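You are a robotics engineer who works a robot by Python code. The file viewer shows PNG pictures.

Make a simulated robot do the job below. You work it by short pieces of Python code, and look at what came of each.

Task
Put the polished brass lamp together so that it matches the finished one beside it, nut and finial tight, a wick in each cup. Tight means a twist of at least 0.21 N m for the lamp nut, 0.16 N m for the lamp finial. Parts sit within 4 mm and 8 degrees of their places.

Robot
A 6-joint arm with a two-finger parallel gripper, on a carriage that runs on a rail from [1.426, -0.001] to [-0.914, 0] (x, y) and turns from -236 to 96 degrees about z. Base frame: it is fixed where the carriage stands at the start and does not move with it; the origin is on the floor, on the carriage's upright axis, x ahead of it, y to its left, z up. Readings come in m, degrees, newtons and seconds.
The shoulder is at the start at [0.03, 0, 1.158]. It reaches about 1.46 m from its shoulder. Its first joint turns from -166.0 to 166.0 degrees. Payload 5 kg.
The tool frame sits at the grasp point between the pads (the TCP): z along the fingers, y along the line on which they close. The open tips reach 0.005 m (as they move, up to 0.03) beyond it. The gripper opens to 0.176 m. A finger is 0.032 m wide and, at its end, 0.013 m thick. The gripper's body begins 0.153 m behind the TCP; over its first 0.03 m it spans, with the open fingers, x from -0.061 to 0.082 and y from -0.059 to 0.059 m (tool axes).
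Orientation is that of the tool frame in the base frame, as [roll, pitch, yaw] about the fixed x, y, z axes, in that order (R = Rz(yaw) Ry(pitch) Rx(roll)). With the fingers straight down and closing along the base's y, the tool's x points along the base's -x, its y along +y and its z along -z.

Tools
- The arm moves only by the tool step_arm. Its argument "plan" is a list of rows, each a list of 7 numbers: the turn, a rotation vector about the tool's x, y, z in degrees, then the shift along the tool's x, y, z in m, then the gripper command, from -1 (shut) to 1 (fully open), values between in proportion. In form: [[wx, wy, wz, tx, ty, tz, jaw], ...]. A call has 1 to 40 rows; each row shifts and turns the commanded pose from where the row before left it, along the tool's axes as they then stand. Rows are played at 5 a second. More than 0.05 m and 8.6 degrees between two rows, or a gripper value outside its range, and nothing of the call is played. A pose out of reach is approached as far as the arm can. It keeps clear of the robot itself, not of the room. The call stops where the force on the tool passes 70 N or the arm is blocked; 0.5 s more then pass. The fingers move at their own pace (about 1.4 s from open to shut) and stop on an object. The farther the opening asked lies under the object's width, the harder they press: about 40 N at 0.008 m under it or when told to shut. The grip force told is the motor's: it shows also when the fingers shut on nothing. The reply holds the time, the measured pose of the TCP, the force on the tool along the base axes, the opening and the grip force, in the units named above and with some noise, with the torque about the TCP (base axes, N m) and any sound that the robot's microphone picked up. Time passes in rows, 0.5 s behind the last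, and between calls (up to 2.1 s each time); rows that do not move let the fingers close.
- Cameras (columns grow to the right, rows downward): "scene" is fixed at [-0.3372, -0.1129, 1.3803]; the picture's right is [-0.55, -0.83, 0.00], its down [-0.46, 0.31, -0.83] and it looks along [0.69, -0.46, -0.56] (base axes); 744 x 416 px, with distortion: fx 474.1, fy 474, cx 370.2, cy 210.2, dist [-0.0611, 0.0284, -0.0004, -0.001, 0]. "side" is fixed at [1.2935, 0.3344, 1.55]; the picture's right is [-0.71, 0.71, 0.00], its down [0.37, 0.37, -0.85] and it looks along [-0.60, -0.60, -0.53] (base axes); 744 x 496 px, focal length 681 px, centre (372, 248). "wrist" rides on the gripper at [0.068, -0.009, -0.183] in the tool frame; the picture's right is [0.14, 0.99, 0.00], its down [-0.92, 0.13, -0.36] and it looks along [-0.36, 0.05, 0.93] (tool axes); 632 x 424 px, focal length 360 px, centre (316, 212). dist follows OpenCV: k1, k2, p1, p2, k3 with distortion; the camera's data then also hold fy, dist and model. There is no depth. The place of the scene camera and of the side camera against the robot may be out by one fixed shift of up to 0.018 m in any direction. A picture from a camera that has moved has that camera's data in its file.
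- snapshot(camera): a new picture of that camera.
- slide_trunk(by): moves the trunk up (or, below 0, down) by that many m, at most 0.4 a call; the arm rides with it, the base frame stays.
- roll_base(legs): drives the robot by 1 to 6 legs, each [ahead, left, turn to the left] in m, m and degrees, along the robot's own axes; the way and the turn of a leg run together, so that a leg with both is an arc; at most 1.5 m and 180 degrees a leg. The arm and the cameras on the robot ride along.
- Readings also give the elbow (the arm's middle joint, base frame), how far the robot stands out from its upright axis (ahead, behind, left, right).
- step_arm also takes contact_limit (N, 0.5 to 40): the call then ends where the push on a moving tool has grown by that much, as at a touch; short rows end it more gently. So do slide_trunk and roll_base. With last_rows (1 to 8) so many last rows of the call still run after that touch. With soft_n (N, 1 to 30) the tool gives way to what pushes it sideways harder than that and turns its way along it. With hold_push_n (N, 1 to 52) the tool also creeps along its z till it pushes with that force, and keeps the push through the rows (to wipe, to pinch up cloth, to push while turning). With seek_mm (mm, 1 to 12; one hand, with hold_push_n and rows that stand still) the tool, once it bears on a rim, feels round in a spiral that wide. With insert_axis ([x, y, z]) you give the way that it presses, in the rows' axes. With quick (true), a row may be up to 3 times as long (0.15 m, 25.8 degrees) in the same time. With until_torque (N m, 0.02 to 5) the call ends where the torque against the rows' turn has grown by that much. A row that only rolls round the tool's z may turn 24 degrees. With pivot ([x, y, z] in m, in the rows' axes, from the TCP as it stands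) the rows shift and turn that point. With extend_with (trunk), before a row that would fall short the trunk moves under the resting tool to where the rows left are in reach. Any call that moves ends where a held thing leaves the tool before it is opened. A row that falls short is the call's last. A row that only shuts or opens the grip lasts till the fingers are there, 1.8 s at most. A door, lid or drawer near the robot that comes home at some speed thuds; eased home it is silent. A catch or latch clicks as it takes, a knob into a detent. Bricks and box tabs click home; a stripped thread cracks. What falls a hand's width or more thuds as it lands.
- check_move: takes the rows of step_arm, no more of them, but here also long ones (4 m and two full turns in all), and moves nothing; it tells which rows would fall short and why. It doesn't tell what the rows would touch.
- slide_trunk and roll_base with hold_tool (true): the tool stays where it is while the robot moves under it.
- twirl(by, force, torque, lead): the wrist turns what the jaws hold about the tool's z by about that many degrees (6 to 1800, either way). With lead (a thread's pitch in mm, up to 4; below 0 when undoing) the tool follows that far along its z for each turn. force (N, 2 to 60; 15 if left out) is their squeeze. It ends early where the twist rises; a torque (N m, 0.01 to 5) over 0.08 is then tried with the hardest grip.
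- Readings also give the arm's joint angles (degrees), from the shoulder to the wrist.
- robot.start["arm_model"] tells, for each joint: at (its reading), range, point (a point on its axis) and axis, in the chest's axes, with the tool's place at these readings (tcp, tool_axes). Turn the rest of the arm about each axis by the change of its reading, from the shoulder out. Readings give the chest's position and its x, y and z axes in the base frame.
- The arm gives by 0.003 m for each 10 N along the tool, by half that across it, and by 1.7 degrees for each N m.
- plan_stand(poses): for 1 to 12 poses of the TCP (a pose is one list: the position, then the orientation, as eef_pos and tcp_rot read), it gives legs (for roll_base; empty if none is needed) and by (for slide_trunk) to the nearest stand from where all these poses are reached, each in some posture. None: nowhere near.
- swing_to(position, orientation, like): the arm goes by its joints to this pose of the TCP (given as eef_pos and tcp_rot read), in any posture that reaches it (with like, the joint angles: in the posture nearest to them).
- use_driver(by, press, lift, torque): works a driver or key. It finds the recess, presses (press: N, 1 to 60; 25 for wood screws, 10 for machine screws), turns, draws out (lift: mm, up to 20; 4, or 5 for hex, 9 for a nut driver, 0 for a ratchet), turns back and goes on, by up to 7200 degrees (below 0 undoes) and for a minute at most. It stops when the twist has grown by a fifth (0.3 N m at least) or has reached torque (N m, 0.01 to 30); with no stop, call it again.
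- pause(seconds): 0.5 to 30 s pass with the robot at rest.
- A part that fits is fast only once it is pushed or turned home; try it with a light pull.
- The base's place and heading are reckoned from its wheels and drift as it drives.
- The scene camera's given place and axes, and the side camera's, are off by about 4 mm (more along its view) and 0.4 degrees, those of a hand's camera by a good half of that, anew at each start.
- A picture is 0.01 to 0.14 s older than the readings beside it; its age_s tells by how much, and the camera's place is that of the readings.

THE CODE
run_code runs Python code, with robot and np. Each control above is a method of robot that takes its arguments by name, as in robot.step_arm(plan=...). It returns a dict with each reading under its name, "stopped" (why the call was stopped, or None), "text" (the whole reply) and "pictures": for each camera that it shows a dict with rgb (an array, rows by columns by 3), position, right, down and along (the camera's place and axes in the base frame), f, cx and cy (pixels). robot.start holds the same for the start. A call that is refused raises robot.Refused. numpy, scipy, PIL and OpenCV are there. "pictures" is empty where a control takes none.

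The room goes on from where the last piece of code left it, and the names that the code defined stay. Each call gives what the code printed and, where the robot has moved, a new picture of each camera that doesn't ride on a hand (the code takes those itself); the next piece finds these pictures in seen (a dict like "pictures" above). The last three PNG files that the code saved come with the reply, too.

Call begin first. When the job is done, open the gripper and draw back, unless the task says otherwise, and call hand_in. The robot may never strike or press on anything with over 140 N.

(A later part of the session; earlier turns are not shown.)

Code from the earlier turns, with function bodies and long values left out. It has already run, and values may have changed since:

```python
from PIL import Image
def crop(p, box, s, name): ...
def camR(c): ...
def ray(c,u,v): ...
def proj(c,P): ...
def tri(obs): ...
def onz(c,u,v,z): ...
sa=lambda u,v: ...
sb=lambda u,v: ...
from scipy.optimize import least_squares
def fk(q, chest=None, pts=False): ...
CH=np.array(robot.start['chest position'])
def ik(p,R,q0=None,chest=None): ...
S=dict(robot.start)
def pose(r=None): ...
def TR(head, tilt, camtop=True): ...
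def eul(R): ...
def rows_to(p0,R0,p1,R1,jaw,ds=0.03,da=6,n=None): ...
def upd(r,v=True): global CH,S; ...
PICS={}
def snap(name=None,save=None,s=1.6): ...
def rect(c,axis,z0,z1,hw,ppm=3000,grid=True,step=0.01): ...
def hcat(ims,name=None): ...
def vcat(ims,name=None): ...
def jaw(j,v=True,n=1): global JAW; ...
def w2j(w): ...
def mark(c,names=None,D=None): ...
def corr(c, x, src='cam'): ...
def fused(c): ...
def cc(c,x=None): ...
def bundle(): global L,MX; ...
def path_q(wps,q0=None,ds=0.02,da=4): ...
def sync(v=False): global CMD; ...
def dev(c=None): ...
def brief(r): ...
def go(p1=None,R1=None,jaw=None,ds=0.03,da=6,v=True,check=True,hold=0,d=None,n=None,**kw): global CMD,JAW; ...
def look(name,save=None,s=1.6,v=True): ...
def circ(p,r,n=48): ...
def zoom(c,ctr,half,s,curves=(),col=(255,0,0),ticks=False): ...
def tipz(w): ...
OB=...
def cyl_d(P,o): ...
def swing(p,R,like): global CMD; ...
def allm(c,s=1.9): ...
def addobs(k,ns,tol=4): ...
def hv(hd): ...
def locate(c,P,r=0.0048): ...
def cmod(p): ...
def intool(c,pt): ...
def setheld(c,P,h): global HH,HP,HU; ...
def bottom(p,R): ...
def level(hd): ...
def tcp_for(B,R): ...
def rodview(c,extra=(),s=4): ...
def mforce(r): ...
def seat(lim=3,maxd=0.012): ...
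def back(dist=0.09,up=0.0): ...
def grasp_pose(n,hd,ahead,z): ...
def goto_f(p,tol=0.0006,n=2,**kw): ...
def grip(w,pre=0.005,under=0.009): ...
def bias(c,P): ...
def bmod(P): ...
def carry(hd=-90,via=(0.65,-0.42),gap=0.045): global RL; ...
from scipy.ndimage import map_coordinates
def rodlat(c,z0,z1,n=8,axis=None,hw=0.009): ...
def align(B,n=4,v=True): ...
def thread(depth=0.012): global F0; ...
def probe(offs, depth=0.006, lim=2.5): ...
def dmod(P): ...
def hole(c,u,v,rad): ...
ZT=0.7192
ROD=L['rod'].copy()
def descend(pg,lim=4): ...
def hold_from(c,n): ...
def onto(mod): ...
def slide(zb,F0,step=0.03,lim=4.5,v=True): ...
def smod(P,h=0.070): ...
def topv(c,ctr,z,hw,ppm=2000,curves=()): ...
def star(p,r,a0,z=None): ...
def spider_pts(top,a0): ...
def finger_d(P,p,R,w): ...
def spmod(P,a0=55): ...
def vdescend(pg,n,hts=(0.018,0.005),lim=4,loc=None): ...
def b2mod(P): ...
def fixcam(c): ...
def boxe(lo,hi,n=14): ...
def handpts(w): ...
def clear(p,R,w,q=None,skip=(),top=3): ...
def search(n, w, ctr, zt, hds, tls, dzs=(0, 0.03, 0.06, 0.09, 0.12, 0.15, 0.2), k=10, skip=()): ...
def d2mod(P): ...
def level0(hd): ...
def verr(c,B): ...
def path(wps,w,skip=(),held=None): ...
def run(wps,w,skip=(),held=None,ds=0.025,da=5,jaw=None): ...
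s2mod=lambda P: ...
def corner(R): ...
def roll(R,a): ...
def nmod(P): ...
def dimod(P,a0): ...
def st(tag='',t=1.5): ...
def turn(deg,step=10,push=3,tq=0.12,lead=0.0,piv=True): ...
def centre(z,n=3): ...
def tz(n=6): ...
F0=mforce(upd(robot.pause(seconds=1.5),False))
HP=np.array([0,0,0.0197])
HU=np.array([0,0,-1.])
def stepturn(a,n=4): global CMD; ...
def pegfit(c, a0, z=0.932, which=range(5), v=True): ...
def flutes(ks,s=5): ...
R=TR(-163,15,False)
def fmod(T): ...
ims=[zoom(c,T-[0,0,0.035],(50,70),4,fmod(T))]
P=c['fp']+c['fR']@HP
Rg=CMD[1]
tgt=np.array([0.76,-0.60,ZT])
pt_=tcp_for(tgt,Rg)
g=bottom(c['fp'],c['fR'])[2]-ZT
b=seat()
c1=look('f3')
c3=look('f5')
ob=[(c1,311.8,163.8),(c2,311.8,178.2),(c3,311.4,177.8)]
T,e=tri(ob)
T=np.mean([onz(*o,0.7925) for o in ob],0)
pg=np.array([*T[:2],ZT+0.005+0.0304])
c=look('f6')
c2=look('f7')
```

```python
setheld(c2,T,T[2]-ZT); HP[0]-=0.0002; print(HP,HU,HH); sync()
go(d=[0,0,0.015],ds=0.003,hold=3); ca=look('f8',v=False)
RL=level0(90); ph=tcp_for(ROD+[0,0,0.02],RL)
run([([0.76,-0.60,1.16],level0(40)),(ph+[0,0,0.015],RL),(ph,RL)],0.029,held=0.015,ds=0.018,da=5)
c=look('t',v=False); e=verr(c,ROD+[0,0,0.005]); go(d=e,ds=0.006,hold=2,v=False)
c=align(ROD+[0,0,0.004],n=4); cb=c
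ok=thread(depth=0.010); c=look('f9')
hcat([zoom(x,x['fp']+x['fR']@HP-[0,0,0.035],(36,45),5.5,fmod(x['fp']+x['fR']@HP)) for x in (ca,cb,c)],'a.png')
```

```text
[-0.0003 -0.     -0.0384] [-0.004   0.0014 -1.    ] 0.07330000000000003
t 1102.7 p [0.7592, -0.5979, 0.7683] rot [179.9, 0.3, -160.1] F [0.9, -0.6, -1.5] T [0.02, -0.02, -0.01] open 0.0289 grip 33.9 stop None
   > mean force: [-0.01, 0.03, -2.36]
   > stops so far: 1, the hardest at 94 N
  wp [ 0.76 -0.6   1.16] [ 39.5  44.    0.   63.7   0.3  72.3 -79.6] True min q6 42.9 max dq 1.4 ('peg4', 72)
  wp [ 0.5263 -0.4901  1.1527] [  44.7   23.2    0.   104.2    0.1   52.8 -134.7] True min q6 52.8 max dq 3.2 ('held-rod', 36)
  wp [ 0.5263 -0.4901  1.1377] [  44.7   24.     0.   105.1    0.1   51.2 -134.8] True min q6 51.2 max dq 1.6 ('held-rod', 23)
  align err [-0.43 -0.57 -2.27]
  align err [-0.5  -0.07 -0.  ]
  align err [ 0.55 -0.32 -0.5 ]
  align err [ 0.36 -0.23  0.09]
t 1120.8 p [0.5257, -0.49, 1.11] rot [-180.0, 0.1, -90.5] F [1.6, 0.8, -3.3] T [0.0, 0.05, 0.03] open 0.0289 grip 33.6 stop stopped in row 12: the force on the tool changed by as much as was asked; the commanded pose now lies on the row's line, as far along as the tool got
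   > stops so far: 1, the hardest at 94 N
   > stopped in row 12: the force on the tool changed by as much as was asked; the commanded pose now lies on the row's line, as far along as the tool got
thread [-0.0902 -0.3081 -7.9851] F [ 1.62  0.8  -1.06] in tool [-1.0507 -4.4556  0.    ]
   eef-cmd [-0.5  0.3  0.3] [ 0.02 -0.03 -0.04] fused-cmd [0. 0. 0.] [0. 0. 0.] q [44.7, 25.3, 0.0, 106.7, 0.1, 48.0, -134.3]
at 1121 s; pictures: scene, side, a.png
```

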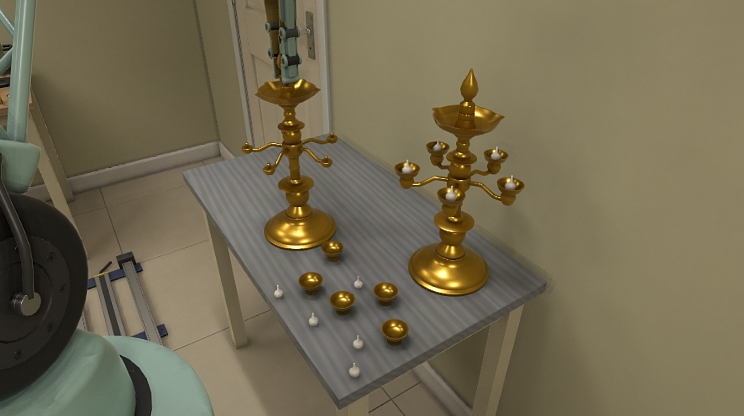

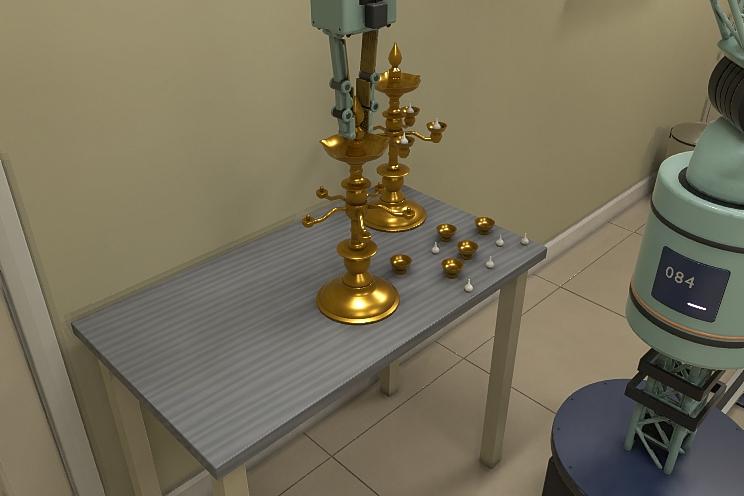

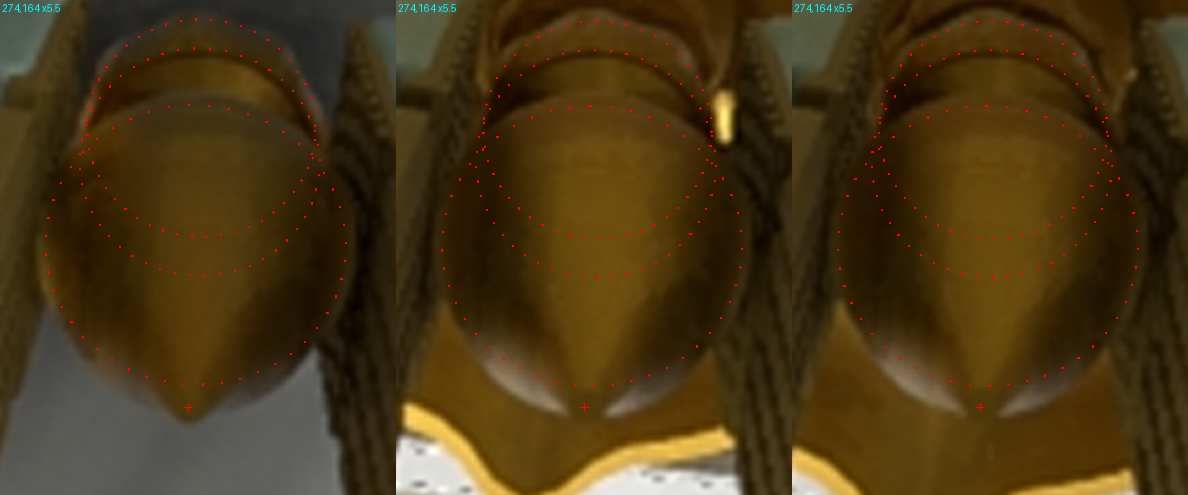

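```python
F=st('now')
for i in range(10):
    if F[2]>2.5: break
    go(d=[np.clip(F[0]*0.0001,-2e-4,2e-4),np.clip(F[1]*0.0001,-2e-4,2e-4),-0.0005],v=False,check=False); F=st('down',1.0)
r=turn(120,step=6,tq=0.1); F=st('120')
if not r['stopped']: r=turn(150,step=6,tq=0.1); F=st('270')
c=look('f10',v=False); P=c['fp']+c['fR']@HP; zoom(c,P-[0,0,0.035],(50,55),5.5,fmod(P)).save('a.png')
```

```text
now b [ 0.5263 -0.4902  1.0749] cmdz 1.1097 F [ 1.45  0.95 -1.15] T [-0.01, 0.05, 0.0] open 0.0289 q7 -134.2
down b [ 0.5263 -0.4902  1.0749] cmdz 1.1092 F [ 0.22  0.65 -0.82] T [-0.04, 0.03, -0.04] open 0.0289 q7 -134.2
down b [ 0.5263 -0.4902  1.0749] cmdz 1.1087 F [-0.25  0.39 -1.  ] T [0.0, 0.06, 0.0] open 0.0289 q7 -134.2
down b [ 0.5263 -0.4902  1.0749] cmdz 1.1082 F [-0.08  0.29  2.07] T [0.0, 0.05, -0.02] open 0.0289 q7 -134.2
down b [ 0.5263 -0.4902  1.0749] cmdz 1.1077 F [0.2  0.33 4.96] T [-0.01, 0.09, 0.01] open 0.0289 q7 -134.2
t 1131.9 p [0.5255, -0.4896, 1.1096] rot [179.9, 0.1, 149.7] F [3.6, -2.5, -0.4] T [0.02, 0.02, 0.02] open 0.0289 grip 33.9 stop None
   > stops so far: 1, the hardest at 94 N
120 b [ 0.5262 -0.49    1.0745] cmdz 1.1094 F [ 3.55 -2.39  2.33] T [0.0, 0.04, 0.02] open 0.0289 q7 -14.4
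t 1138.9 p [0.5268, -0.4906, 1.1082] rot [-180.0, 0.1, -0.2] F [-1.2, -0.2, -0.3] T [0.01, 0.03, 0.05] open 0.0289 grip 33.6 stop None
   > stops so far: 1, the hardest at 94 N
270 b [ 0.5266 -0.4902  1.073 ] cmdz 1.1079 F [-0.21 -0.03  2.06] T [-0.06, 0.0, -0.04] open 0.0289 q7 135.7
at 1140 s; pictures: scene, side, a.png
```

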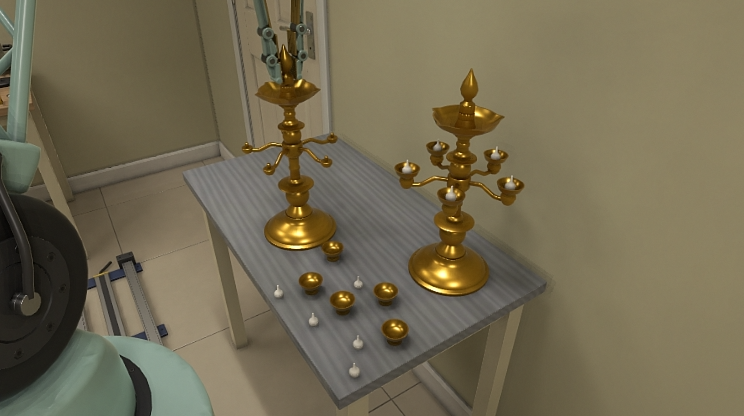

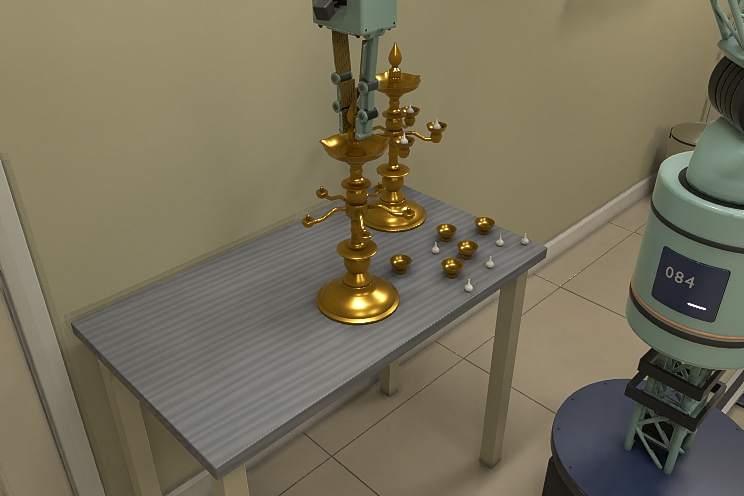

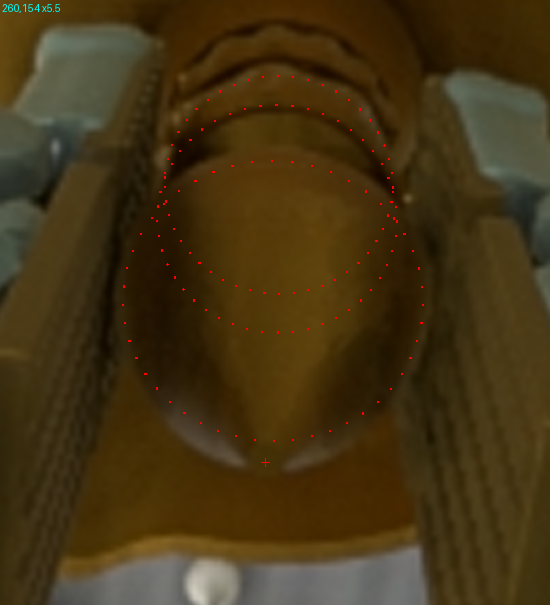

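```python
for i in range(5):
    go(d=[0,0,0.0006],v=False,check=False); F=st('pull',1.0)
    if F[2]<-2.0: break
assert F[2]<-2.0
zf=1.1082
def stroke(z,tq=0.1):
    global F0
    jaw(w2j(0.042),n=2,v=False); sync()
    h0=-(S['joint angles'][6]+44.7)
    for hd in np.linspace(h0,90,4)[1:]: go([*ROD[:2],z],TR(hd,0,False),da=8,v=False)
    c=centre(z); F0=mforce(upd(robot.pause(seconds=1),False))
    jaw(w2j(0.034),n=2,v=False); jaw(w2j(0.018),n=3,v=False); F=st('grip',1.0)
    if np.linalg.norm(F[:2])>1.2: go(d=[F[0]*0.0002,F[1]*0.0002,0],v=False,check=False)
    for k in range(2):
        r=turn(140,step=4,push=0,tq=tq,lead=0.0014,piv=False); F=st('turned',1.0)
        if r['stopped']: return True
        if np.linalg.norm(F[:2])>1.2: go(d=[F[0]*0.0002,F[1]*0.0002,0],v=False,check=False)
    return False
HP[:2]=0
for i in range(3):
    done=stroke(zf-0.001*i)
    if done: break
```

```text
pull b [ 0.5266 -0.4902  1.073 ] cmdz 1.1085 F [-0.2  -0.16  2.29] T [0.01, 0.03, -0.03] open 0.0289 q7 135.7
pull b [ 0.5266 -0.4902  1.073 ] cmdz 1.1091 F [-0.42  0.27 -0.63] T [-0.01, -0.01, -0.02] open 0.0289 q7 135.6
pull b [ 0.5266 -0.4902  1.073 ] cmdz 1.1097 F [-0.22  0.34 -0.56] T [-0.01, -0.02, 0.02] open 0.0289 q7 135.6
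pull b [ 0.5265 -0.4902  1.073 ] cmdz 1.1103 F [ 2.42 -1.49 -3.56] T [0.0, -0.01, -0.04] open 0.0289 q7 135.6
  centre err [ 0.3  -0.26 -1.86]
  centre err [0.07 0.99 0.02]
  centre err [-0.21 -0.75  0.21]
grip b [ 0.5267 -0.49    1.0731] cmdz 1.1064 F [-0.42 -0.05  0.38] T [0.0, -0.01, 0.0] open 0.029 q7 -134.3
t 1168.7 p [0.5259, -0.4906, 1.1072] rot [179.8, 0.1, 130.1] F [3.1, -1.3, 0.0] T [0.0, 0.01, 0.01] open 0.029 grip 39.1 stop None
   > stops so far: 1, the hardest at 94 N
turned b [ 0.526  -0.4907  1.0728] cmdz 1.1077 F [ 3.32 -2.22  0.11] T [0.04, -0.01, 0.02] open 0.029 q7 5.1
t 1177.4 p [0.5269, -0.4899, 1.1075] rot [179.8, 0.0, -10.1] F [-3.4, 0.9, -0.3] T [-0.01, -0.06, 0.03] open 0.029 grip 38.7 stop None
   > stops so far: 1, the hardest at 94 N
turned b [ 0.5266 -0.4905  1.0729] cmdz 1.1078 F [-3.09  1.13 -0.17] T [-0.01, -0.02, 0.04] open 0.029 q7 145.7
  centre err [-0.42  0.78 -1.35]
  centre err [-0.22 -0.39 -0.87]
  centre err [ 0.04 -0.5   0.62]
grip b [ 0.5268 -0.4896  1.0717] cmdz 1.1056 F [1.95 0.03 0.24] T [-0.03, -0.02, 0.0] open 0.0292 q7 -134.9
t 1203.2 p [0.5271, -0.4902, 1.1057] rot [179.9, 0.0, 130.2] F [-0.4, 0.7, -0.7] T [-0.01, -0.05, 0.03] open 0.0292 grip 39.7 stop None
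   > stops so far: 1, the hardest at 94 N
turned b [ 0.5268 -0.4906  1.0714] cmdz 1.1063 F [-0.82  0.58  0.08] T [-0.01, 0.0, -0.01] open 0.0292 q7 5.0
t 1211.5 p [0.5249, -0.4901, 1.1053] rot [179.9, 0.0, -9.6] F [-2.2, -2.0, -2.4] T [-0.02, -0.02, 0.02] open 0.0292 grip 40.3 stop None
   > stops so far: 1, the hardest at 94 N
turned b [ 0.5255 -0.4897  1.0703] cmdz 1.1052 F [-2.04 -2.39 -2.34] T [-0.05, -0.03, 0.06] open 0.0292 q7 145.1
  centre err [-0.37  1.39 -3.81]
  centre err [ 0.34 -1.36  1.09]
  centre err [-0.22  0.67  1.21]
grip b [ 0.5266 -0.4902  1.0712] cmdz 1.1033 F [-2.2  -0.23  0.11] T [0.01, 0.03, 0.02] open 0.0294 q7 -134.7
t 1237.5 p [0.5271, -0.4893, 1.1048] rot [-179.9, -0.1, 129.8] F [-0.8, 0.3, 0.2] T [0.0, 0.01, -0.05] open 0.0294 grip 39.8 stop None
   > stops so far: 1, the hardest at 94 N
turned b [ 0.5261 -0.4895  1.0705] cmdz 1.1053 F [-0.27  0.37 -0.08] T [0.0, -0.04, -0.02] open 0.0294 q7 5.4
t 1243.7 p [0.5272, -0.4893, 1.1045] rot [-180.0, 0.0, 40.2] F [-1.4, 0.9, -0.6] T [-0.01, 0.02, -0.13] open 0.0294 grip 39.5 stop stopped in row 24: the torque grew by the amount asked; the commanded pose is now the measured one
   > stops so far: 1, the hardest at 94 N
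   > stopped in row 24: the torque grew by the amount asked; the commanded pose is now the measured one
turned b [ 0.5271 -0.4896  1.07  ] cmdz 1.1049 F [-0.8   0.21  0.02] T [-0.04, 0.01, -0.12] open 0.0294 q7 95.0
at 1245 s; pictures: scene, side
```

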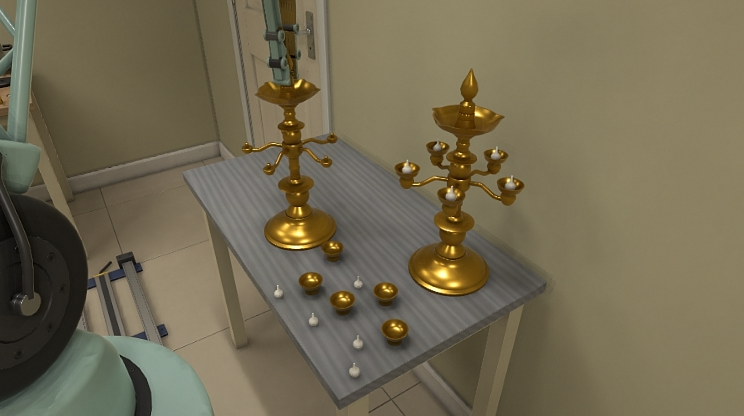

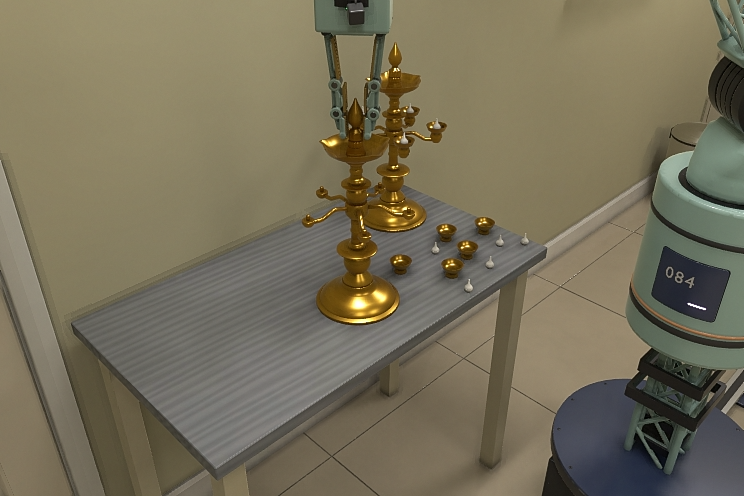

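```python
jaw(w2j(0.042),n=2,v=False); sync(); go([*ROD[:2],1.1045],TR(-30,0,False),da=8,v=False); c=centre(1.1042)
for k,(tq,stp) in enumerate([(0.22,2.0),(0.21,1.0)]):
    jaw(w2j(0.036),n=2,v=False); jaw(w2j(0.018),n=3,v=False); print('gripped',tz(3)); q0=S['joint angles'][6]; look('fT%d'%k,v=False)
    r=turn(80 if k==0 else 24,step=stp,push=0,tq=tq,lead=0.0,piv=False); print('turned',S['joint angles'][6]-q0); look('fU%d'%k,v=False)
    if not r['stopped']: break
im=hcat([zoom(cc(PICS[k]),(311,190),(40,46),3.7) for k in ('fT0','fU0','fT1','fU1') if k in PICS]); Image.fromarray(np.clip(np.array(im).astype(float)*1.8,0,255).astype(np.uint8)).save('a.png')
```

```text
centre err [-0.66 -0.15 -0.03]
gripped [-0.01   0.003 -0.013]
t 1255.9 p [0.5269, -0.4901, 1.1041] rot [179.8, -0.3, 140.9] F [-0.3, 0.3, 0.0] T [0.0, -0.01, -0.18] open 0.0292 grip 39.2 stop stopped in row 6: the torque grew by the amount asked; the commanded pose is now the measured one
   > stops so far: 1, the hardest at 94 N
   > stopped in row 6: the torque grew by the amount asked; the commanded pose is now the measured one
turned 9.100000000000001
gripped [ 0.007 -0.003 -0.007]
t 1260.2 p [0.5269, -0.4901, 1.1041] rot [179.8, -0.2, 140.4] F [0.3, -0.1, 0.2] T [0.01, 0.0, -0.22] open 0.029 grip 39.6 stop stopped in row 3: the torque grew by the amount asked; the commanded pose is now the measured one
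   > stops so far: 1, the hardest at 94 N
   > stopped in row 3: the torque grew by the amount asked; the commanded pose is now the measured one
turned 0.9000000000000004
at 1260 s; pictures: scene, side, a.png
```

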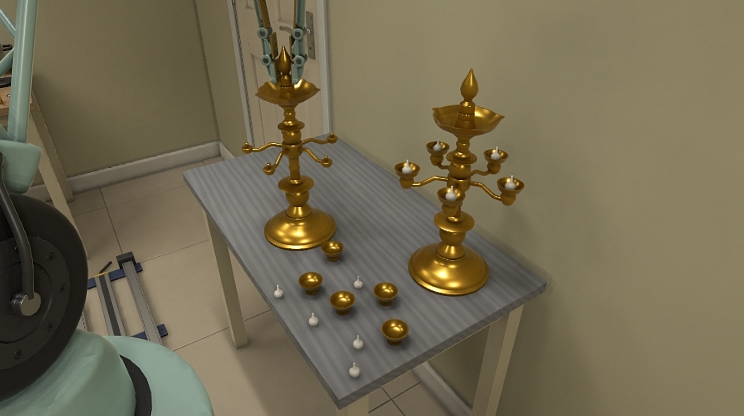

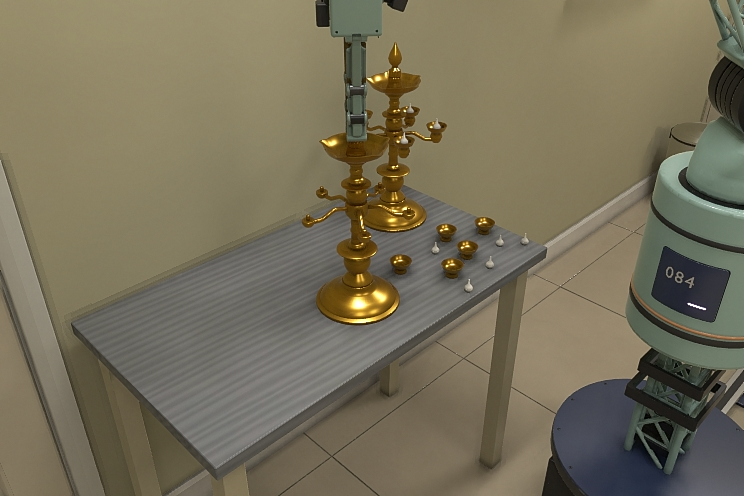

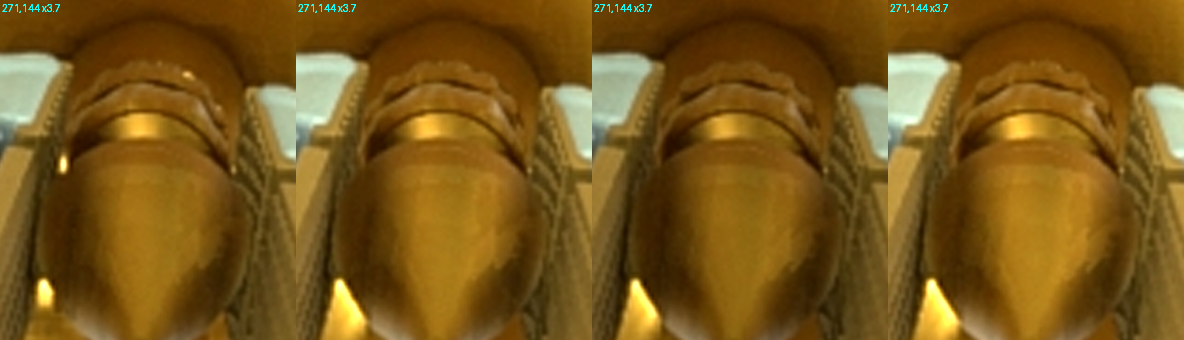

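```python
jaw(w2j(0.036),n=2,v=False); jaw(w2j(0.018),n=3,v=False); sync(); stepturn(1.25,n=1); stepturn(1.25,n=2)
jaw(w2j(0.045),n=2,v=False); r=go(d=[0,0,0.085],ds=0.004,contact_limit=4,v=False); print(r['stopped']); jaw(w2j(0.15),n=4,v=False)
OB['myfin']=(*ROD[:2],0.016,1.06,1.146)
go([*ROD[:2],1.20],TR(-20,0,False),hold=3,v=False,da=8); c=look('fV')
hcat([topv(c,ROD,1.061,0.08,3500,[star(ROD,0.0665,20)]),topv(c,ROD,0.932,0.12,2333,[star(ROD,0.098,56)])],'a.png')
run([([0.30,-0.44,1.20],TR(-30,0,False)),([0.27,-0.43,1.02],TR(-30,0,False))],0.15)
c=look('cups1'); allm(c).save('b.png')
```

```text
q7 -4.7 Tz [0.24] mean 0.240 F [0.0, 0.1, 0.4] open 0.0291 []
q7 -3.6 Tz [0.25, 0.22] mean 0.235 F [0.5, -0.4, -1.0] open 0.0291 []
None
   eef-cmd [-0.4 -0.5  1.4] [ 0.09 -0.03 -0.  ] fused-cmd [-0.7 -0.9  1.7] [ 0.11 -0.02 -0.03] q [44.8, 21.0, 0.0, 101.1, 0.1, 57.9, -24.8]
  wp [ 0.3  -0.44  1.2 ] [ 58.4   7.    0.  122.3   0.   50.7 -28.4] True min q6 50.7 max dq 1.7 ('myfin', 67)
  wp [ 0.27 -0.43  1.02] [ 60.8  18.5   0.  136.    0.   25.5 -30.8] True min q6 25.5 max dq 2.0 ('refcup0', 76)
   eef-cmd [-0.9  1.5  0.9] [0.1  0.17 0.1 ] fused-cmd [-0.5  1.3  1.2] [0.08 0.13 0.07] q [60.8, 18.4, 0.0, 136.0, -0.1, 25.6, -30.8]
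at 1277 s; pictures: scene, side, a.png, b.png
```

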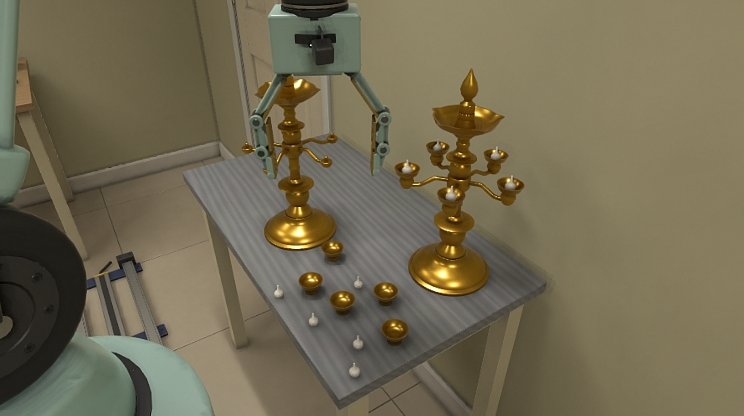

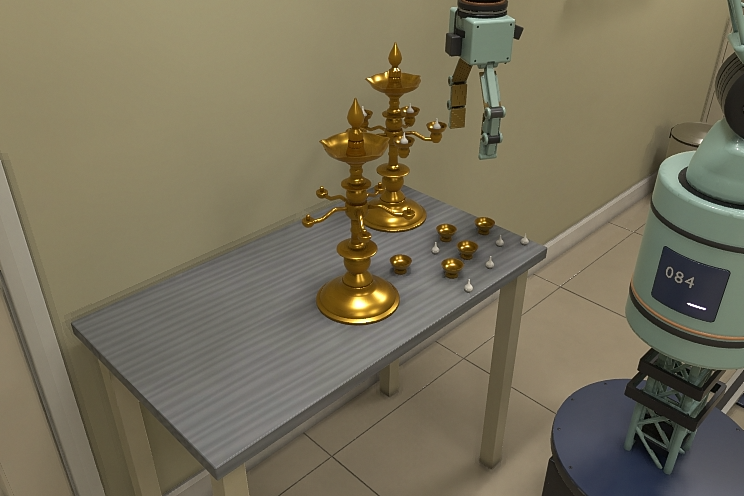

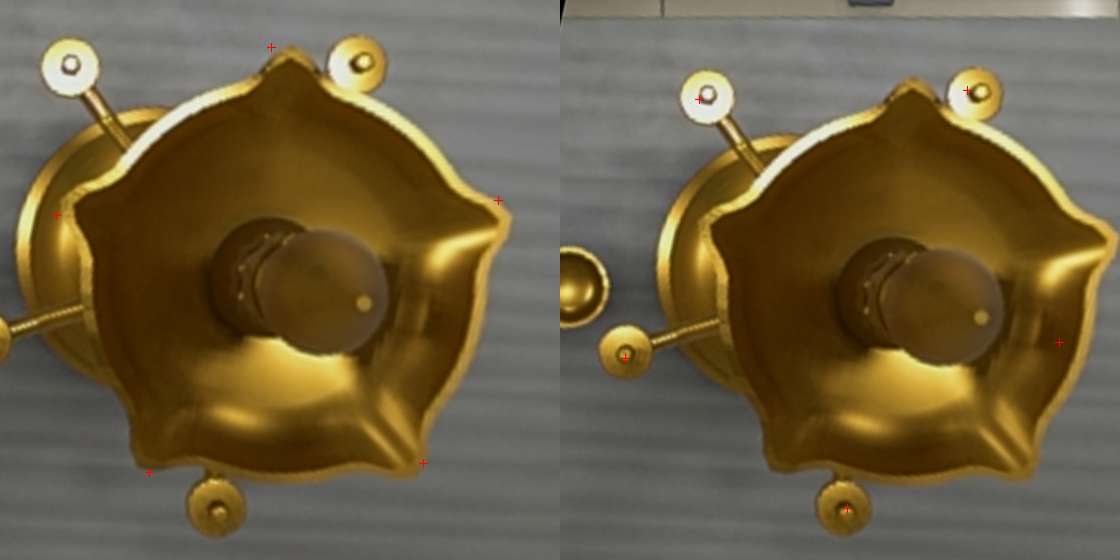

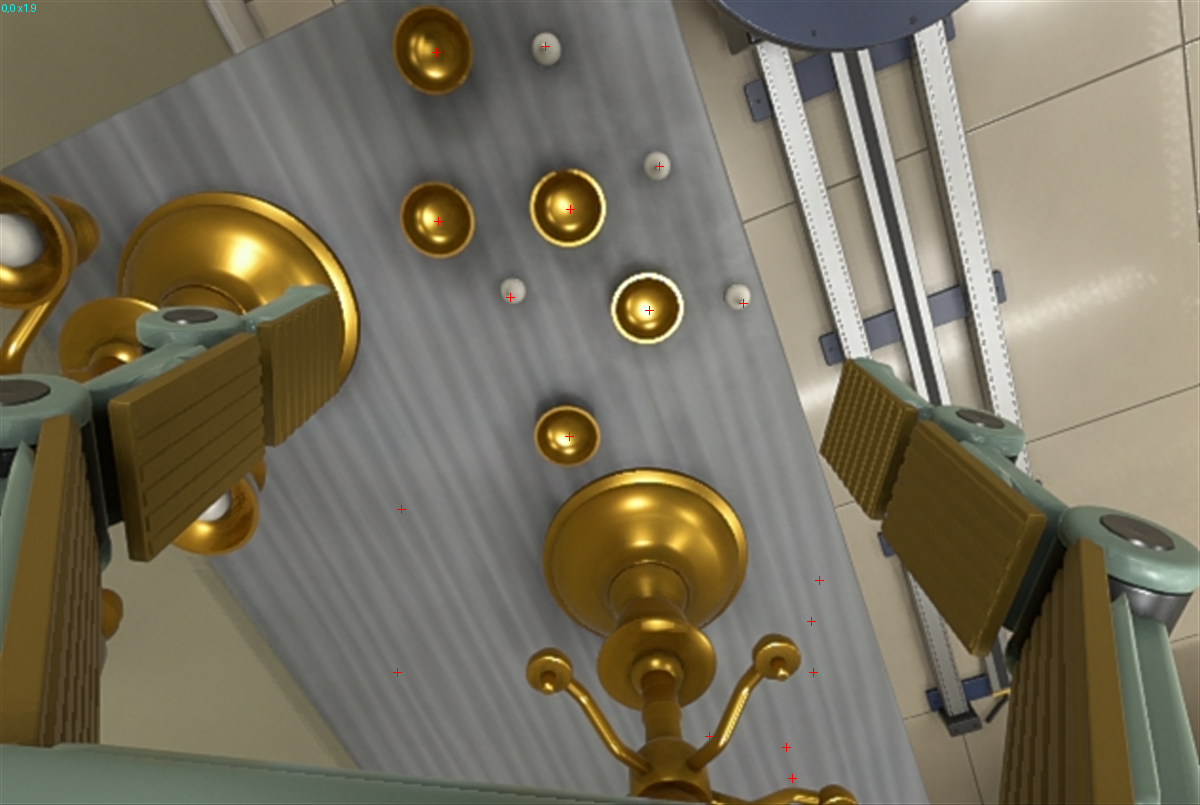

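```python
for n in ('discS','spoolS','nut','dish','finial','cone','ballL','ballS','discL','spoolL','spider'): L.pop(n,None)
PEG=star([*ROD[:2],0.932],0.098,54.3)
for xc in (-0.22,-0.28,-0.33):
    for zc in (1.04,1.10):
        ch=np.array([xc,0,zc]); out=[]
        for n,p in [(n,[*OB[n][:2],0.765]) for n in ('wick4','wick3','cup5')]+[('peg4',[*PEG[4][:2],0.97]),('peg4hi',[*PEG[4][:2],1.02]),('out4',[PEG[4][0]+0.05,PEG[4][1],1.02]),('over',[*PEG[3][:2],1.19])]:
            p=np.array(p); rad=np.degrees(np.arctan2(p[1],p[0]-xc-0.03)); q,ok=ik(p,TR(rad,0,False),[-rad,45,0,100,0,35,0],ch); out.append('%s %d/%d%s'%(n,q[3],q[5],'' if ok else ' X'))
        print(xc,zc,out)
for n in ('cup1','cup2','cup3','cup4','cup5'):
    search(n,0.06,[*OB[n][:2],0.747],0.018,range(-180,180,15),(0,),k=3)
```

```text
-0.22 1.04 ['wick4 142/5', 'wick3 135/10', 'cup5 130/14', 'peg4 65/67', 'peg4hi 61/72', 'out4 51/77', 'over 53/86']
-0.22 1.1 ['wick4 142/-2', 'wick3 135/3', 'cup5 131/7', 'peg4 68/62', 'peg4hi 65/66', 'out4 55/71', 'over 59/79']
-0.28 1.04 ['wick4 137/8', 'wick3 130/14', 'cup5 126/17', 'peg4 52/73', 'peg4hi 48/78', 'out4 32/87', 'over 39/93']
-0.28 1.1 ['wick4 137/1', 'wick3 130/8', 'cup5 126/11', 'peg4 56/68', 'peg4hi 53/72', 'out4 39/80', 'over 48/85']
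-0.33 1.04 ['wick4 133/12', 'wick3 125/17', 'cup5 122/20', 'peg4 38/81', 'peg4hi 32/87', 'out4 9/97 X', 'over 9/110']
-0.33 1.1 ['wick4 133/5', 'wick3 126/11', 'cup5 122/14', 'peg4 43/75', 'peg4hi 39/80', 'out4 9/96 X', 'over 33/93']
cup1 0 0 [('peg2', -5), ('mydish', -5)] [ 54.2  47.8   0.  125.2  -0.    7.  -54.2] True
cup1 -105 0 [('peg2', -6), ('mydish', -5)] [ 54.2  47.8   0.  125.2  -0.    7.   50.8] True
cup1 -90 0 [('peg2', -6), ('mydish', -5)] [ 54.2  47.8   0.  125.2  -0.    7.   35.8] True
cup2 -135 0 [('wick2', 24), ('cup1', 29)] [ 54.5  46.6   0.  138.7   0.   -5.3  80.5] True
cup2 45 0 [('wick2', 24), ('cup1', 29)] [ 54.5  46.6   0.  138.7   0.   -5.3 -99.5] True
cup2 -150 0 [('wick1', 22), ('cup1', 29)] [ 54.5  46.6   0.  138.7   0.   -5.3  95.5] True
cup3 -120 0 [('wick5', 12), ('cup2', 20)] [ 64.   46.6   0.  141.3   0.   -7.9  56. ] True
cup3 -105 0 [('cup2', 12), ('wick5', 23)] [ 64.   46.6   0.  141.3   0.   -7.9  41. ] True
cup3 60 0 [('wick5', 12), ('cup2', 20)] [  64.    46.6    0.   141.3    0.    -7.9 -124. ] True
cup4 -135 0 [('refcup1', 16), ('refd', 17)] [ 70.1  46.8   0.  133.2   1.4  -0.1  63.5] True
cup4 -150 0 [('refcup1', 12), ('refd', 16)] [ 70.1  46.8   0.  133.2   1.4  -0.1  78.5] True
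cup4 -90 0 [('wick5', 11), ('refcup1', 13)] [ 70.1  46.8   0.  133.2   1.3  -0.1  18.5] True
cup5 -75 0 [('cup4', 26), ('wick3', 28)] [ 78.2  46.6   0.  141.3   0.   -8.   -3.2] True
cup5 -150 0 [('cup4', 21), ('wick3', 24)] [ 78.2  46.6   0.  141.3   0.   -7.9  71.8] True
cup5 30 0 [('cup4', 21), ('wick3', 24)] [  78.2   46.6    0.   141.3    0.    -7.9 -108.2] True
at 1277 s; pictures: none, as the robot has not moved
```

```python
go([0.27,-0.41,1.18],jaw=w2j(0.12),v=False)
r=upd(robot.roll_base(legs=[[-0.28,0,0]])); print(r['robot x, y, heading'],r['chest position'],r['chest axes'],r['trunk travel left (down, up)']); sync()
go([0.10,-0.41,1.20],v=False)
r=upd(robot.slide_trunk(by=float(1.042-CH[2]))); print(r['chest position']); sync()
run([([0.22,-0.43,0.98],TR(-30,0,False))],0.12); go(hold=3,v=False)
c=look('cups2'); allm(c).save('a.png')
```

```text
t 1281.2 p [-0.0129, -0.41, 1.1821] rot [180.0, -0.1, 150.1] F [0.4, -0.6, 0.6] T [0.0, 0.06, -0.02] open 0.1201 grip 0.1 stop None
   > stops so far: 1, the hardest at 94 N
[-0.2833, -0.0013, -0.0] [-0.2808, -0.0005, 1.1555] [[1.0, 0.0, -0.0001], [0.0, 1.0, 0.0], [0.0001, 0.0, 1.0]] [-0.123, 0.227]
t 1284.4 p [0.0988, -0.4084, 1.0861] rot [180.0, -0.1, 150.0] F [0.2, 0.0, -0.5] T [0.01, 0.0, 0.05] open 0.1201 grip 0.0 stop None
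   > stops so far: 1, the hardest at 94 N
[-0.2811, -0.0007, 1.0422]
  wp [ 0.22 -0.43  0.98] [ 42.3  22.    0.  115.2   0.   42.8 -12.3] True min q6 42.8 max dq 1.3 ('refcup1', 72)
   eef-cmd [-0.7  4.1 -0.7] [ 0.09 -0.05 -0.  ] fused-cmd [-0.5  4.  -1. ] [ 0.04 -0.    0.02] q [42.1, 22.0, 0.0, 115.5, -0.1, 42.6, -12.1]
at 1287 s; pictures: scene, side, a.png
```

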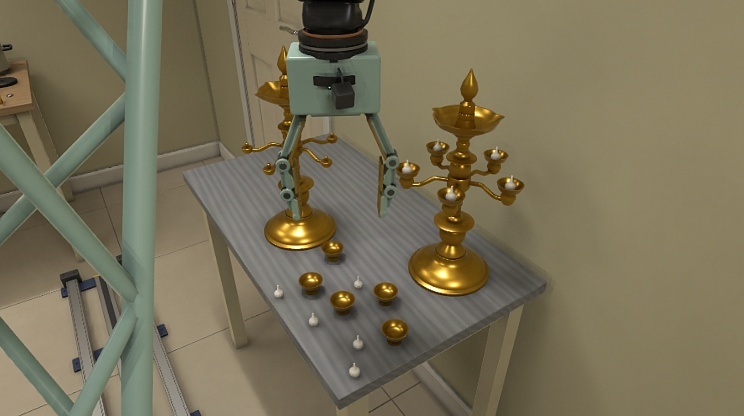

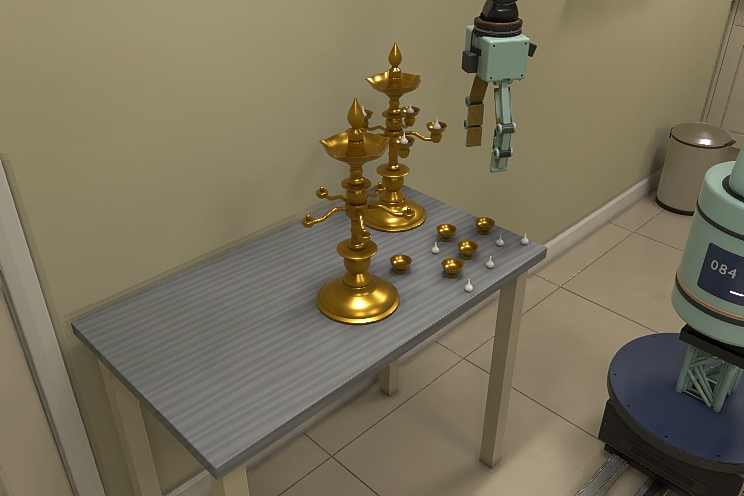

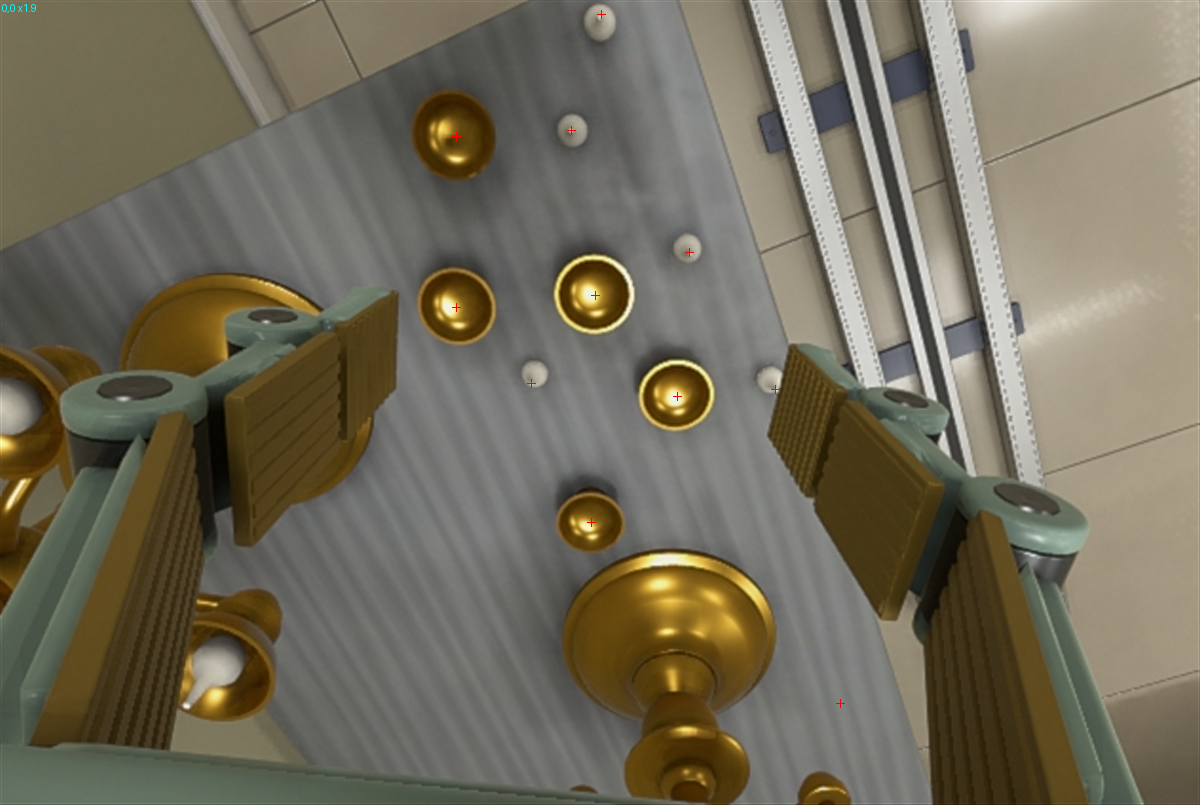

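```python
def fitc(c,P,r,span=0.004,free_r=True,thr=28,it=2,ret=False):
    P=np.array(P,float); im=c['rgb'].astype(float)
    for k in range(it):
        pts=[]; rs=np.linspace(r+span,r-span,41)
        for a in np.radians(np.arange(0,360,5)):
            d=np.array([np.cos(a),np.sin(a),0]); uv=proj(c,P+rs[:,None]*d)
            if uv.min()<1 or uv[:,0].max()>630 or uv[:,1].max()>422: continue
            pr=np.stack([map_coordinates(im[...,j],[uv[:,1],uv[:,0]],order=1) for j in range(3)],1)
            bg=pr[:4].mean(0)
            if abs(bg[0]-bg[2])>32: continue
            e=np.linalg.norm(pr-bg,axis=1); i0=np.argmax(e>thr)
            if e.max()<thr*1.3 or i0<3: continue
            h=e[i0:i0+10].max()/2; i=np.argmax(e>h); t=(h-e[i-1])/(e[i]-e[i-1]); pts.append(P+(rs[i-1]+t*(rs[i]-rs[i-1]))*d)
        pts=np.array(pts)
        if len(pts)<20: return None
        f=lambda x:(np.hypot(pts[:,0]-x[0],pts[:,1]-x[1])-(x[2] if free_r else r))*1000
        s=least_squares(f,[P[0],P[1],r],loss='cauchy',f_scale=0.25,x_scale=0.001); P[:2]=s.x[:2]
    return (P,s.x[2],len(pts),np.median(np.abs(s.fun))) if ret else P
for n in ('cup1','cup2','cup3','cup4','cup5'):
    print(n,[fitc(cc(PICS[k]),[*OB[n][:2],0.7485],0.0238,ret=True) for k in ('cups1','cups2')])
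pv=[]
run([([0.33,-0.44,1.20],TR(-54,0,False))],0.12)
for i in (1,0,2,3,4):
    a=54.3+72*i; hd=(a+180+180)%360-180
    if i==3: run([([*ROD[:2],1.20],TR(55,0,False))],0.12,da=8)
    if i==4:
        run([([*ROD[:2],1.20],TR(-20,0,False)),([*ROD[:2],1.20],TR(-110,0,False))],0.12,da=8); hd=-190
    run([(np.array([*ROD[:2],1.20])+0.03*hv(a),TR(hd,0,False))],0.12,da=8); go(hold=3,v=False); c=look('pg%d'%i)
    print(i,fitc(c,PEG[i],0.0118,ret=True)); pv.append(topv(c,PEG[i],0.932,0.02,6000,[circ(PEG[i],0.0118)]))
hcat(pv,'a.png')
```

```text
cup1 [(array([ 0.3877, -0.4997,  0.7485]), np.float64(0.024331460836801936), 72, np.float64(0.11646105411462944)), (array([ 0.3882, -0.4989,  0.7485]), np.float64(0.02395148214279477), 72, np.float64(0.1887945549565711))]
cup2 [(array([ 0.3209, -0.412 ,  0.7485]), np.float64(0.024471948742648797), 72, np.float64(0.09576488431136711)), (array([ 0.3217, -0.4114,  0.7485]), np.float64(0.024347465485367203), 72, np.float64(0.10731100464606014))]
cup3 [(array([ 0.2401, -0.436 ,  0.7485]), np.float64(0.024303017628149095), 72, np.float64(0.07245714948203585)), (array([ 0.2407, -0.4353,  0.7485]), np.float64(0.024309058240578302), 72, np.float64(0.09077354354040945))]
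cup4 [(array([ 0.2152, -0.5172,  0.7485]), np.float64(0.024154972390867772), 72, np.float64(0.08908692698131847)), (array([ 0.2158, -0.5165,  0.7485]), np.float64(0.024158857116076803), 72, np.float64(0.05674209984431883))]
cup5 [(array([ 0.1267, -0.4748,  0.7485]), np.float64(0.02379527894024037), 62, np.float64(0.11860416930747561)), (array([ 0.1275, -0.474 ,  0.7485]), np.float64(0.023518666738578494), 72, np.float64(0.08657183884176571))]
  wp [ 0.33 -0.44  1.2 ] [37.1 20.3  0.  87.8  0.  72.  16.9] True min q6 44.5 max dq 1.9 ('refcup1', 75)
  wp [ 0.5086 -0.4658  1.2   ] [31.5 36.   0.  60.4  0.  83.6 22.2] True min q6 72.6 max dq 2.7 ('myfin', 47)
   eef-cmd [-2.2  0.1 -1.5] [ 0.06 -0.08  0.1 ] fused-cmd [-1.2 -0.2 -0.6] [ 0.11 -0.1   0.08] q [31.6, 36.1, 0.0, 60.4, 0.1, 83.5, 22.0]
1 (array([ 0.4682, -0.4102,  0.932 ]), np.float64(0.011180019192761086), 51, np.float64(0.09808132323591706))
  wp [ 0.5439 -0.4656  1.2   ] [30.3 39.6  0.  53.5  0.  86.9 95.4] True min q6 83.7 max dq 4.3 ('myfin', 53)
   eef-cmd [ 1.1  1.4 -0.1] [0.2 0.1 0.1] fused-cmd [ 1.4  1.5 -0.2] [0.13 0.1  0.08] q [30.3, 39.8, 0.0, 53.3, 0.1, 87.0, 95.3]
0 (array([ 0.584 , -0.4094,  0.932 ]), np.float64(0.011294129930529789), 52, np.float64(0.11311067435612349))
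  wp [ 0.4979 -0.4994  1.2   ] [ 33.7  37.    0.   58.5   0.   84.5 -52. ] True min q6 84.5 max dq 4.1 ('myfin', 48)
   eef-cmd [-0.2  0.5  0.4] [ 0.19 -0.25  0.1 ] fused-cmd [0.1 0.9 0.3] [ 0.19 -0.23  0.08] q [33.7, 37.0, 0.0, 58.6, 0.3, 84.3, -52.1]
2 (array([ 0.4345, -0.521 ,  0.932 ]), np.float64(0.011527365870663627), 49, np.float64(0.10008116756454397))
  wp [ 0.5264 -0.49    1.2   ] [ 32.2  39.3   0.   54.1   0.   86.6 -87.2] True min q6 84.7 max dq 3.6 ('myfin', 49)
  wp [ 0.5266 -0.52    1.2   ] [  33.7   41.5    0.    49.9    0.    88.7 -124. ] True min q6 86.8 max dq 4.1 ('myfin', 50)
   eef-cmd [ 0.3  1.2 -0.2] [ 0.2  0.  -0.1] fused-cmd [0.3 1.4 0.4] [ 0.1  -0.01 -0.16] q [33.7, 41.7, 0.0, 49.6, 0.1, 88.9, -123.8]
3 (array([ 0.5275, -0.5875,  0.932 ]), np.float64(0.011635672575491115), 51, np.float64(0.10260691267930701))
  wp [ 0.5264 -0.49    1.2   ] [ 32.2  39.3   0.   54.1   0.   86.6 -12.2] True min q6 86.6 max dq 4.0 ('myfin', 44)
  wp [ 0.5264 -0.49    1.2   ] [32.2 39.3  0.  54.1  0.  86.6 77.8] True min q6 86.6 max dq 4.0 ('myfin', 53)
  wp [ 0.555  -0.4991  1.2   ] [ 31.7  43.2   0.   46.3   0.   90.4 158.3] True min q6 86.7 max dq 3.9 ('myfin', 44)
   eef-cmd [-0.2  1.8  0.4] [ 0.1  -0.02  0.2 ] fused-cmd [0.2 1.4 0.5] [ 0.07 -0.01  0.2 ] q [31.7, 43.3, 0.0, 46.2, 0.0, 90.5, 158.1]
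4 (array([ 0.6204, -0.5193,  0.932 ]), np.float64(0.01142595970587382), 54, np.float64(0.11932030794845581))
at 1316 s; pictures: scene, side, a.png
```

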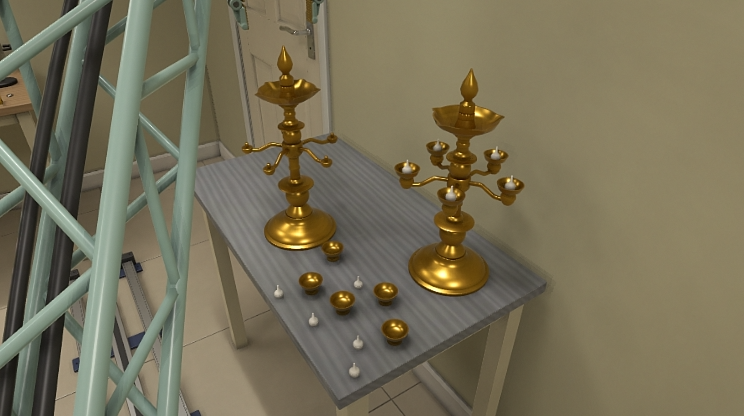

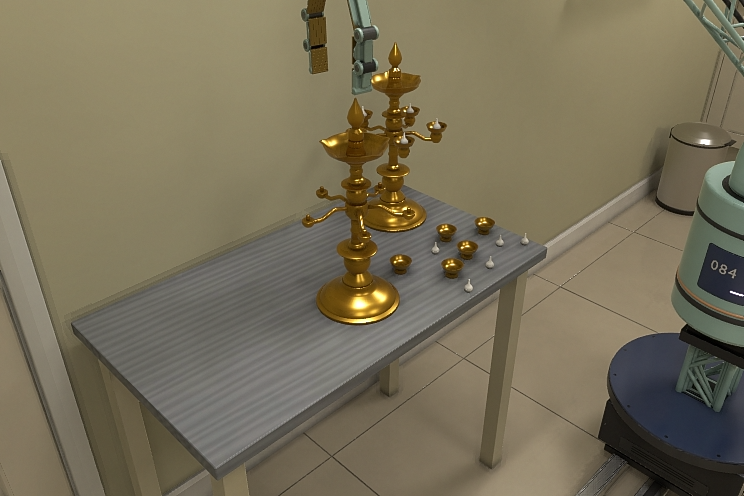

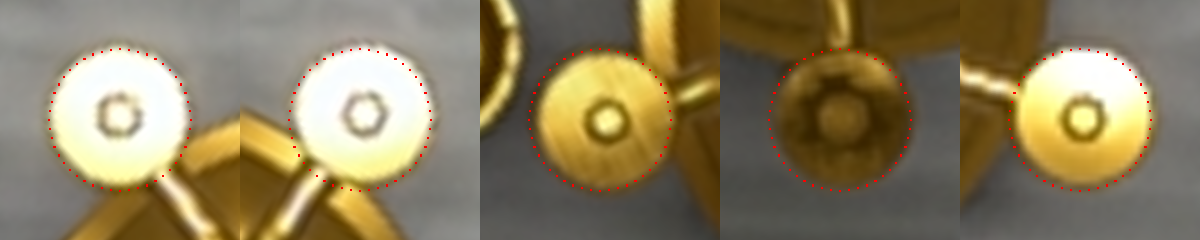

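```python
meas=np.array([fitc(cc(PICS['pg%d'%i]),PEG[i],0.0115) for i in range(5)])
s=least_squares(lambda x:((star([x[0],x[1],0.932],x[2],x[3])-meas)[:,:2]*1000).ravel(),[*ROD[:2],0.098,54.3],x_scale=[.001,.001,.001,1]); print(s.x,s.fun.round(2))
CEN=s.x[:2].copy(); A0=s.x[3]; PEG=star([*CEN,0.932],s.x[2],A0)
for n in ('cup1','cup2','cup3','cup4','cup5'):
    L[n]=fitc(cc(PICS['cups2']),[*OB[n][:2],0.7485],0.0243); OB[n]=(*L[n][:2],0.025,ZT,0.749)
def cuploc(c,P):
    q=fitc(c,P,0.0243,free_r=False,span=0.0035); return np.array(P) if q is None else q
def cupmod(P): return [P[None],circ(P,0.0243)]
def pickcup(n,R):
    pg=L[n]-[0,0,0.001]-R[:,2]*0.017
    c=look('t',v=False); print('cup off',(cuploc(c,L[n])-L[n])*1000); L[n]=cuploc(c,L[n]); pg=L[n]-[0,0,0.001]-R[:,2]*0.017
    c=vdescend(pg,n,hts=(0.022,0.005),loc=lambda c:cuploc(c,L[n])); grip(0.0486,pre=0.005); c=look('cu1',v=False); P=cuploc(c,L[n]); setheld(c,P,P[2]-ZT); print(HP,HH)
    ims=[zoom(c,P,(60,60),4,cupmod(P))]
    go(d=[0,0,0.012],ds=0.003,hold=3); c=look('cu2',v=False); P=c['fp']+c['fR']@HP; print('slip',(cuploc(c,P)-P)*1000)
    ims.append(zoom(c,P,(60,60),4,cupmod(P))); del OB[n]; return ims
R=TR(-135,0,False)
run([([0.42,-0.42,1.20],R),([0.32,-0.40,1.10],R),([*L['cup2'][:2],0.815],R)],0.12,jaw=w2j(0.062)) if False else None
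go(jaw=w2j(0.062),hold=3,v=False)
run([([0.50,-0.40,1.22],TR(-160,0,False)),([0.33,-0.39,1.18],R),([*L['cup2'][:2],0.815],R)],0.062)
hcat(pickcup('cup2',R),'a.png')
```

```text
[ 0.5269 -0.4895  0.0982 54.5067] [-0.1  -0.21  0.33 -0.34 -0.68  0.36  0.3  -0.12  0.15  0.32]
  wp [ 0.5  -0.4   1.22] [ 28.   31.6   0.   66.2   0.   82.2 132. ] True min q6 82.2 max dq 3.3 ('myfin', 28)
  wp [ 0.33 -0.39  1.18] [ 33.8  18.2   0.   93.5   0.   68.3 101.2] True min q6 68.3 max dq 2.7 ('myfin', 57)
  wp [ 0.3217 -0.4114  0.815 ] [ 35.6  37.3   0.  112.5   0.   30.2  99.4] True min q6 30.2 max dq 1.7 ('cup2', 37)
cup off [-0.3046  0.0174  0.    ]
at [ 0.8077 -0.8412  0.4097] 
t 1332.6 p [0.3232, -0.4116, 0.7656] rot [180.0, -0.1, 45.1] F [0.4, 0.1, 1.1] T [0.0, 0.0, -0.05] open 0.0481 grip 39.2 stop None
   > mean force: [-0.2, 0.03, 0.07]
   > stops so far: 1, the hardest at 94 N
[ 0.     -0.0008  0.0164] 0.029300000000000104
t 1334.3 p [0.3221, -0.4111, 0.7764] rot [180.0, -0.1, 45.1] F [0.1, -0.4, -1.4] T [0.01, 0.02, 0.01] open 0.0481 grip 39.1 stop None
   > mean force: [-0.22, -0.13, -1.22]
   > stops so far: 1, the hardest at 94 N
slip [-0.0441  0.0536  0.    ]
at 1334 s; pictures: scene, side, a.png
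```

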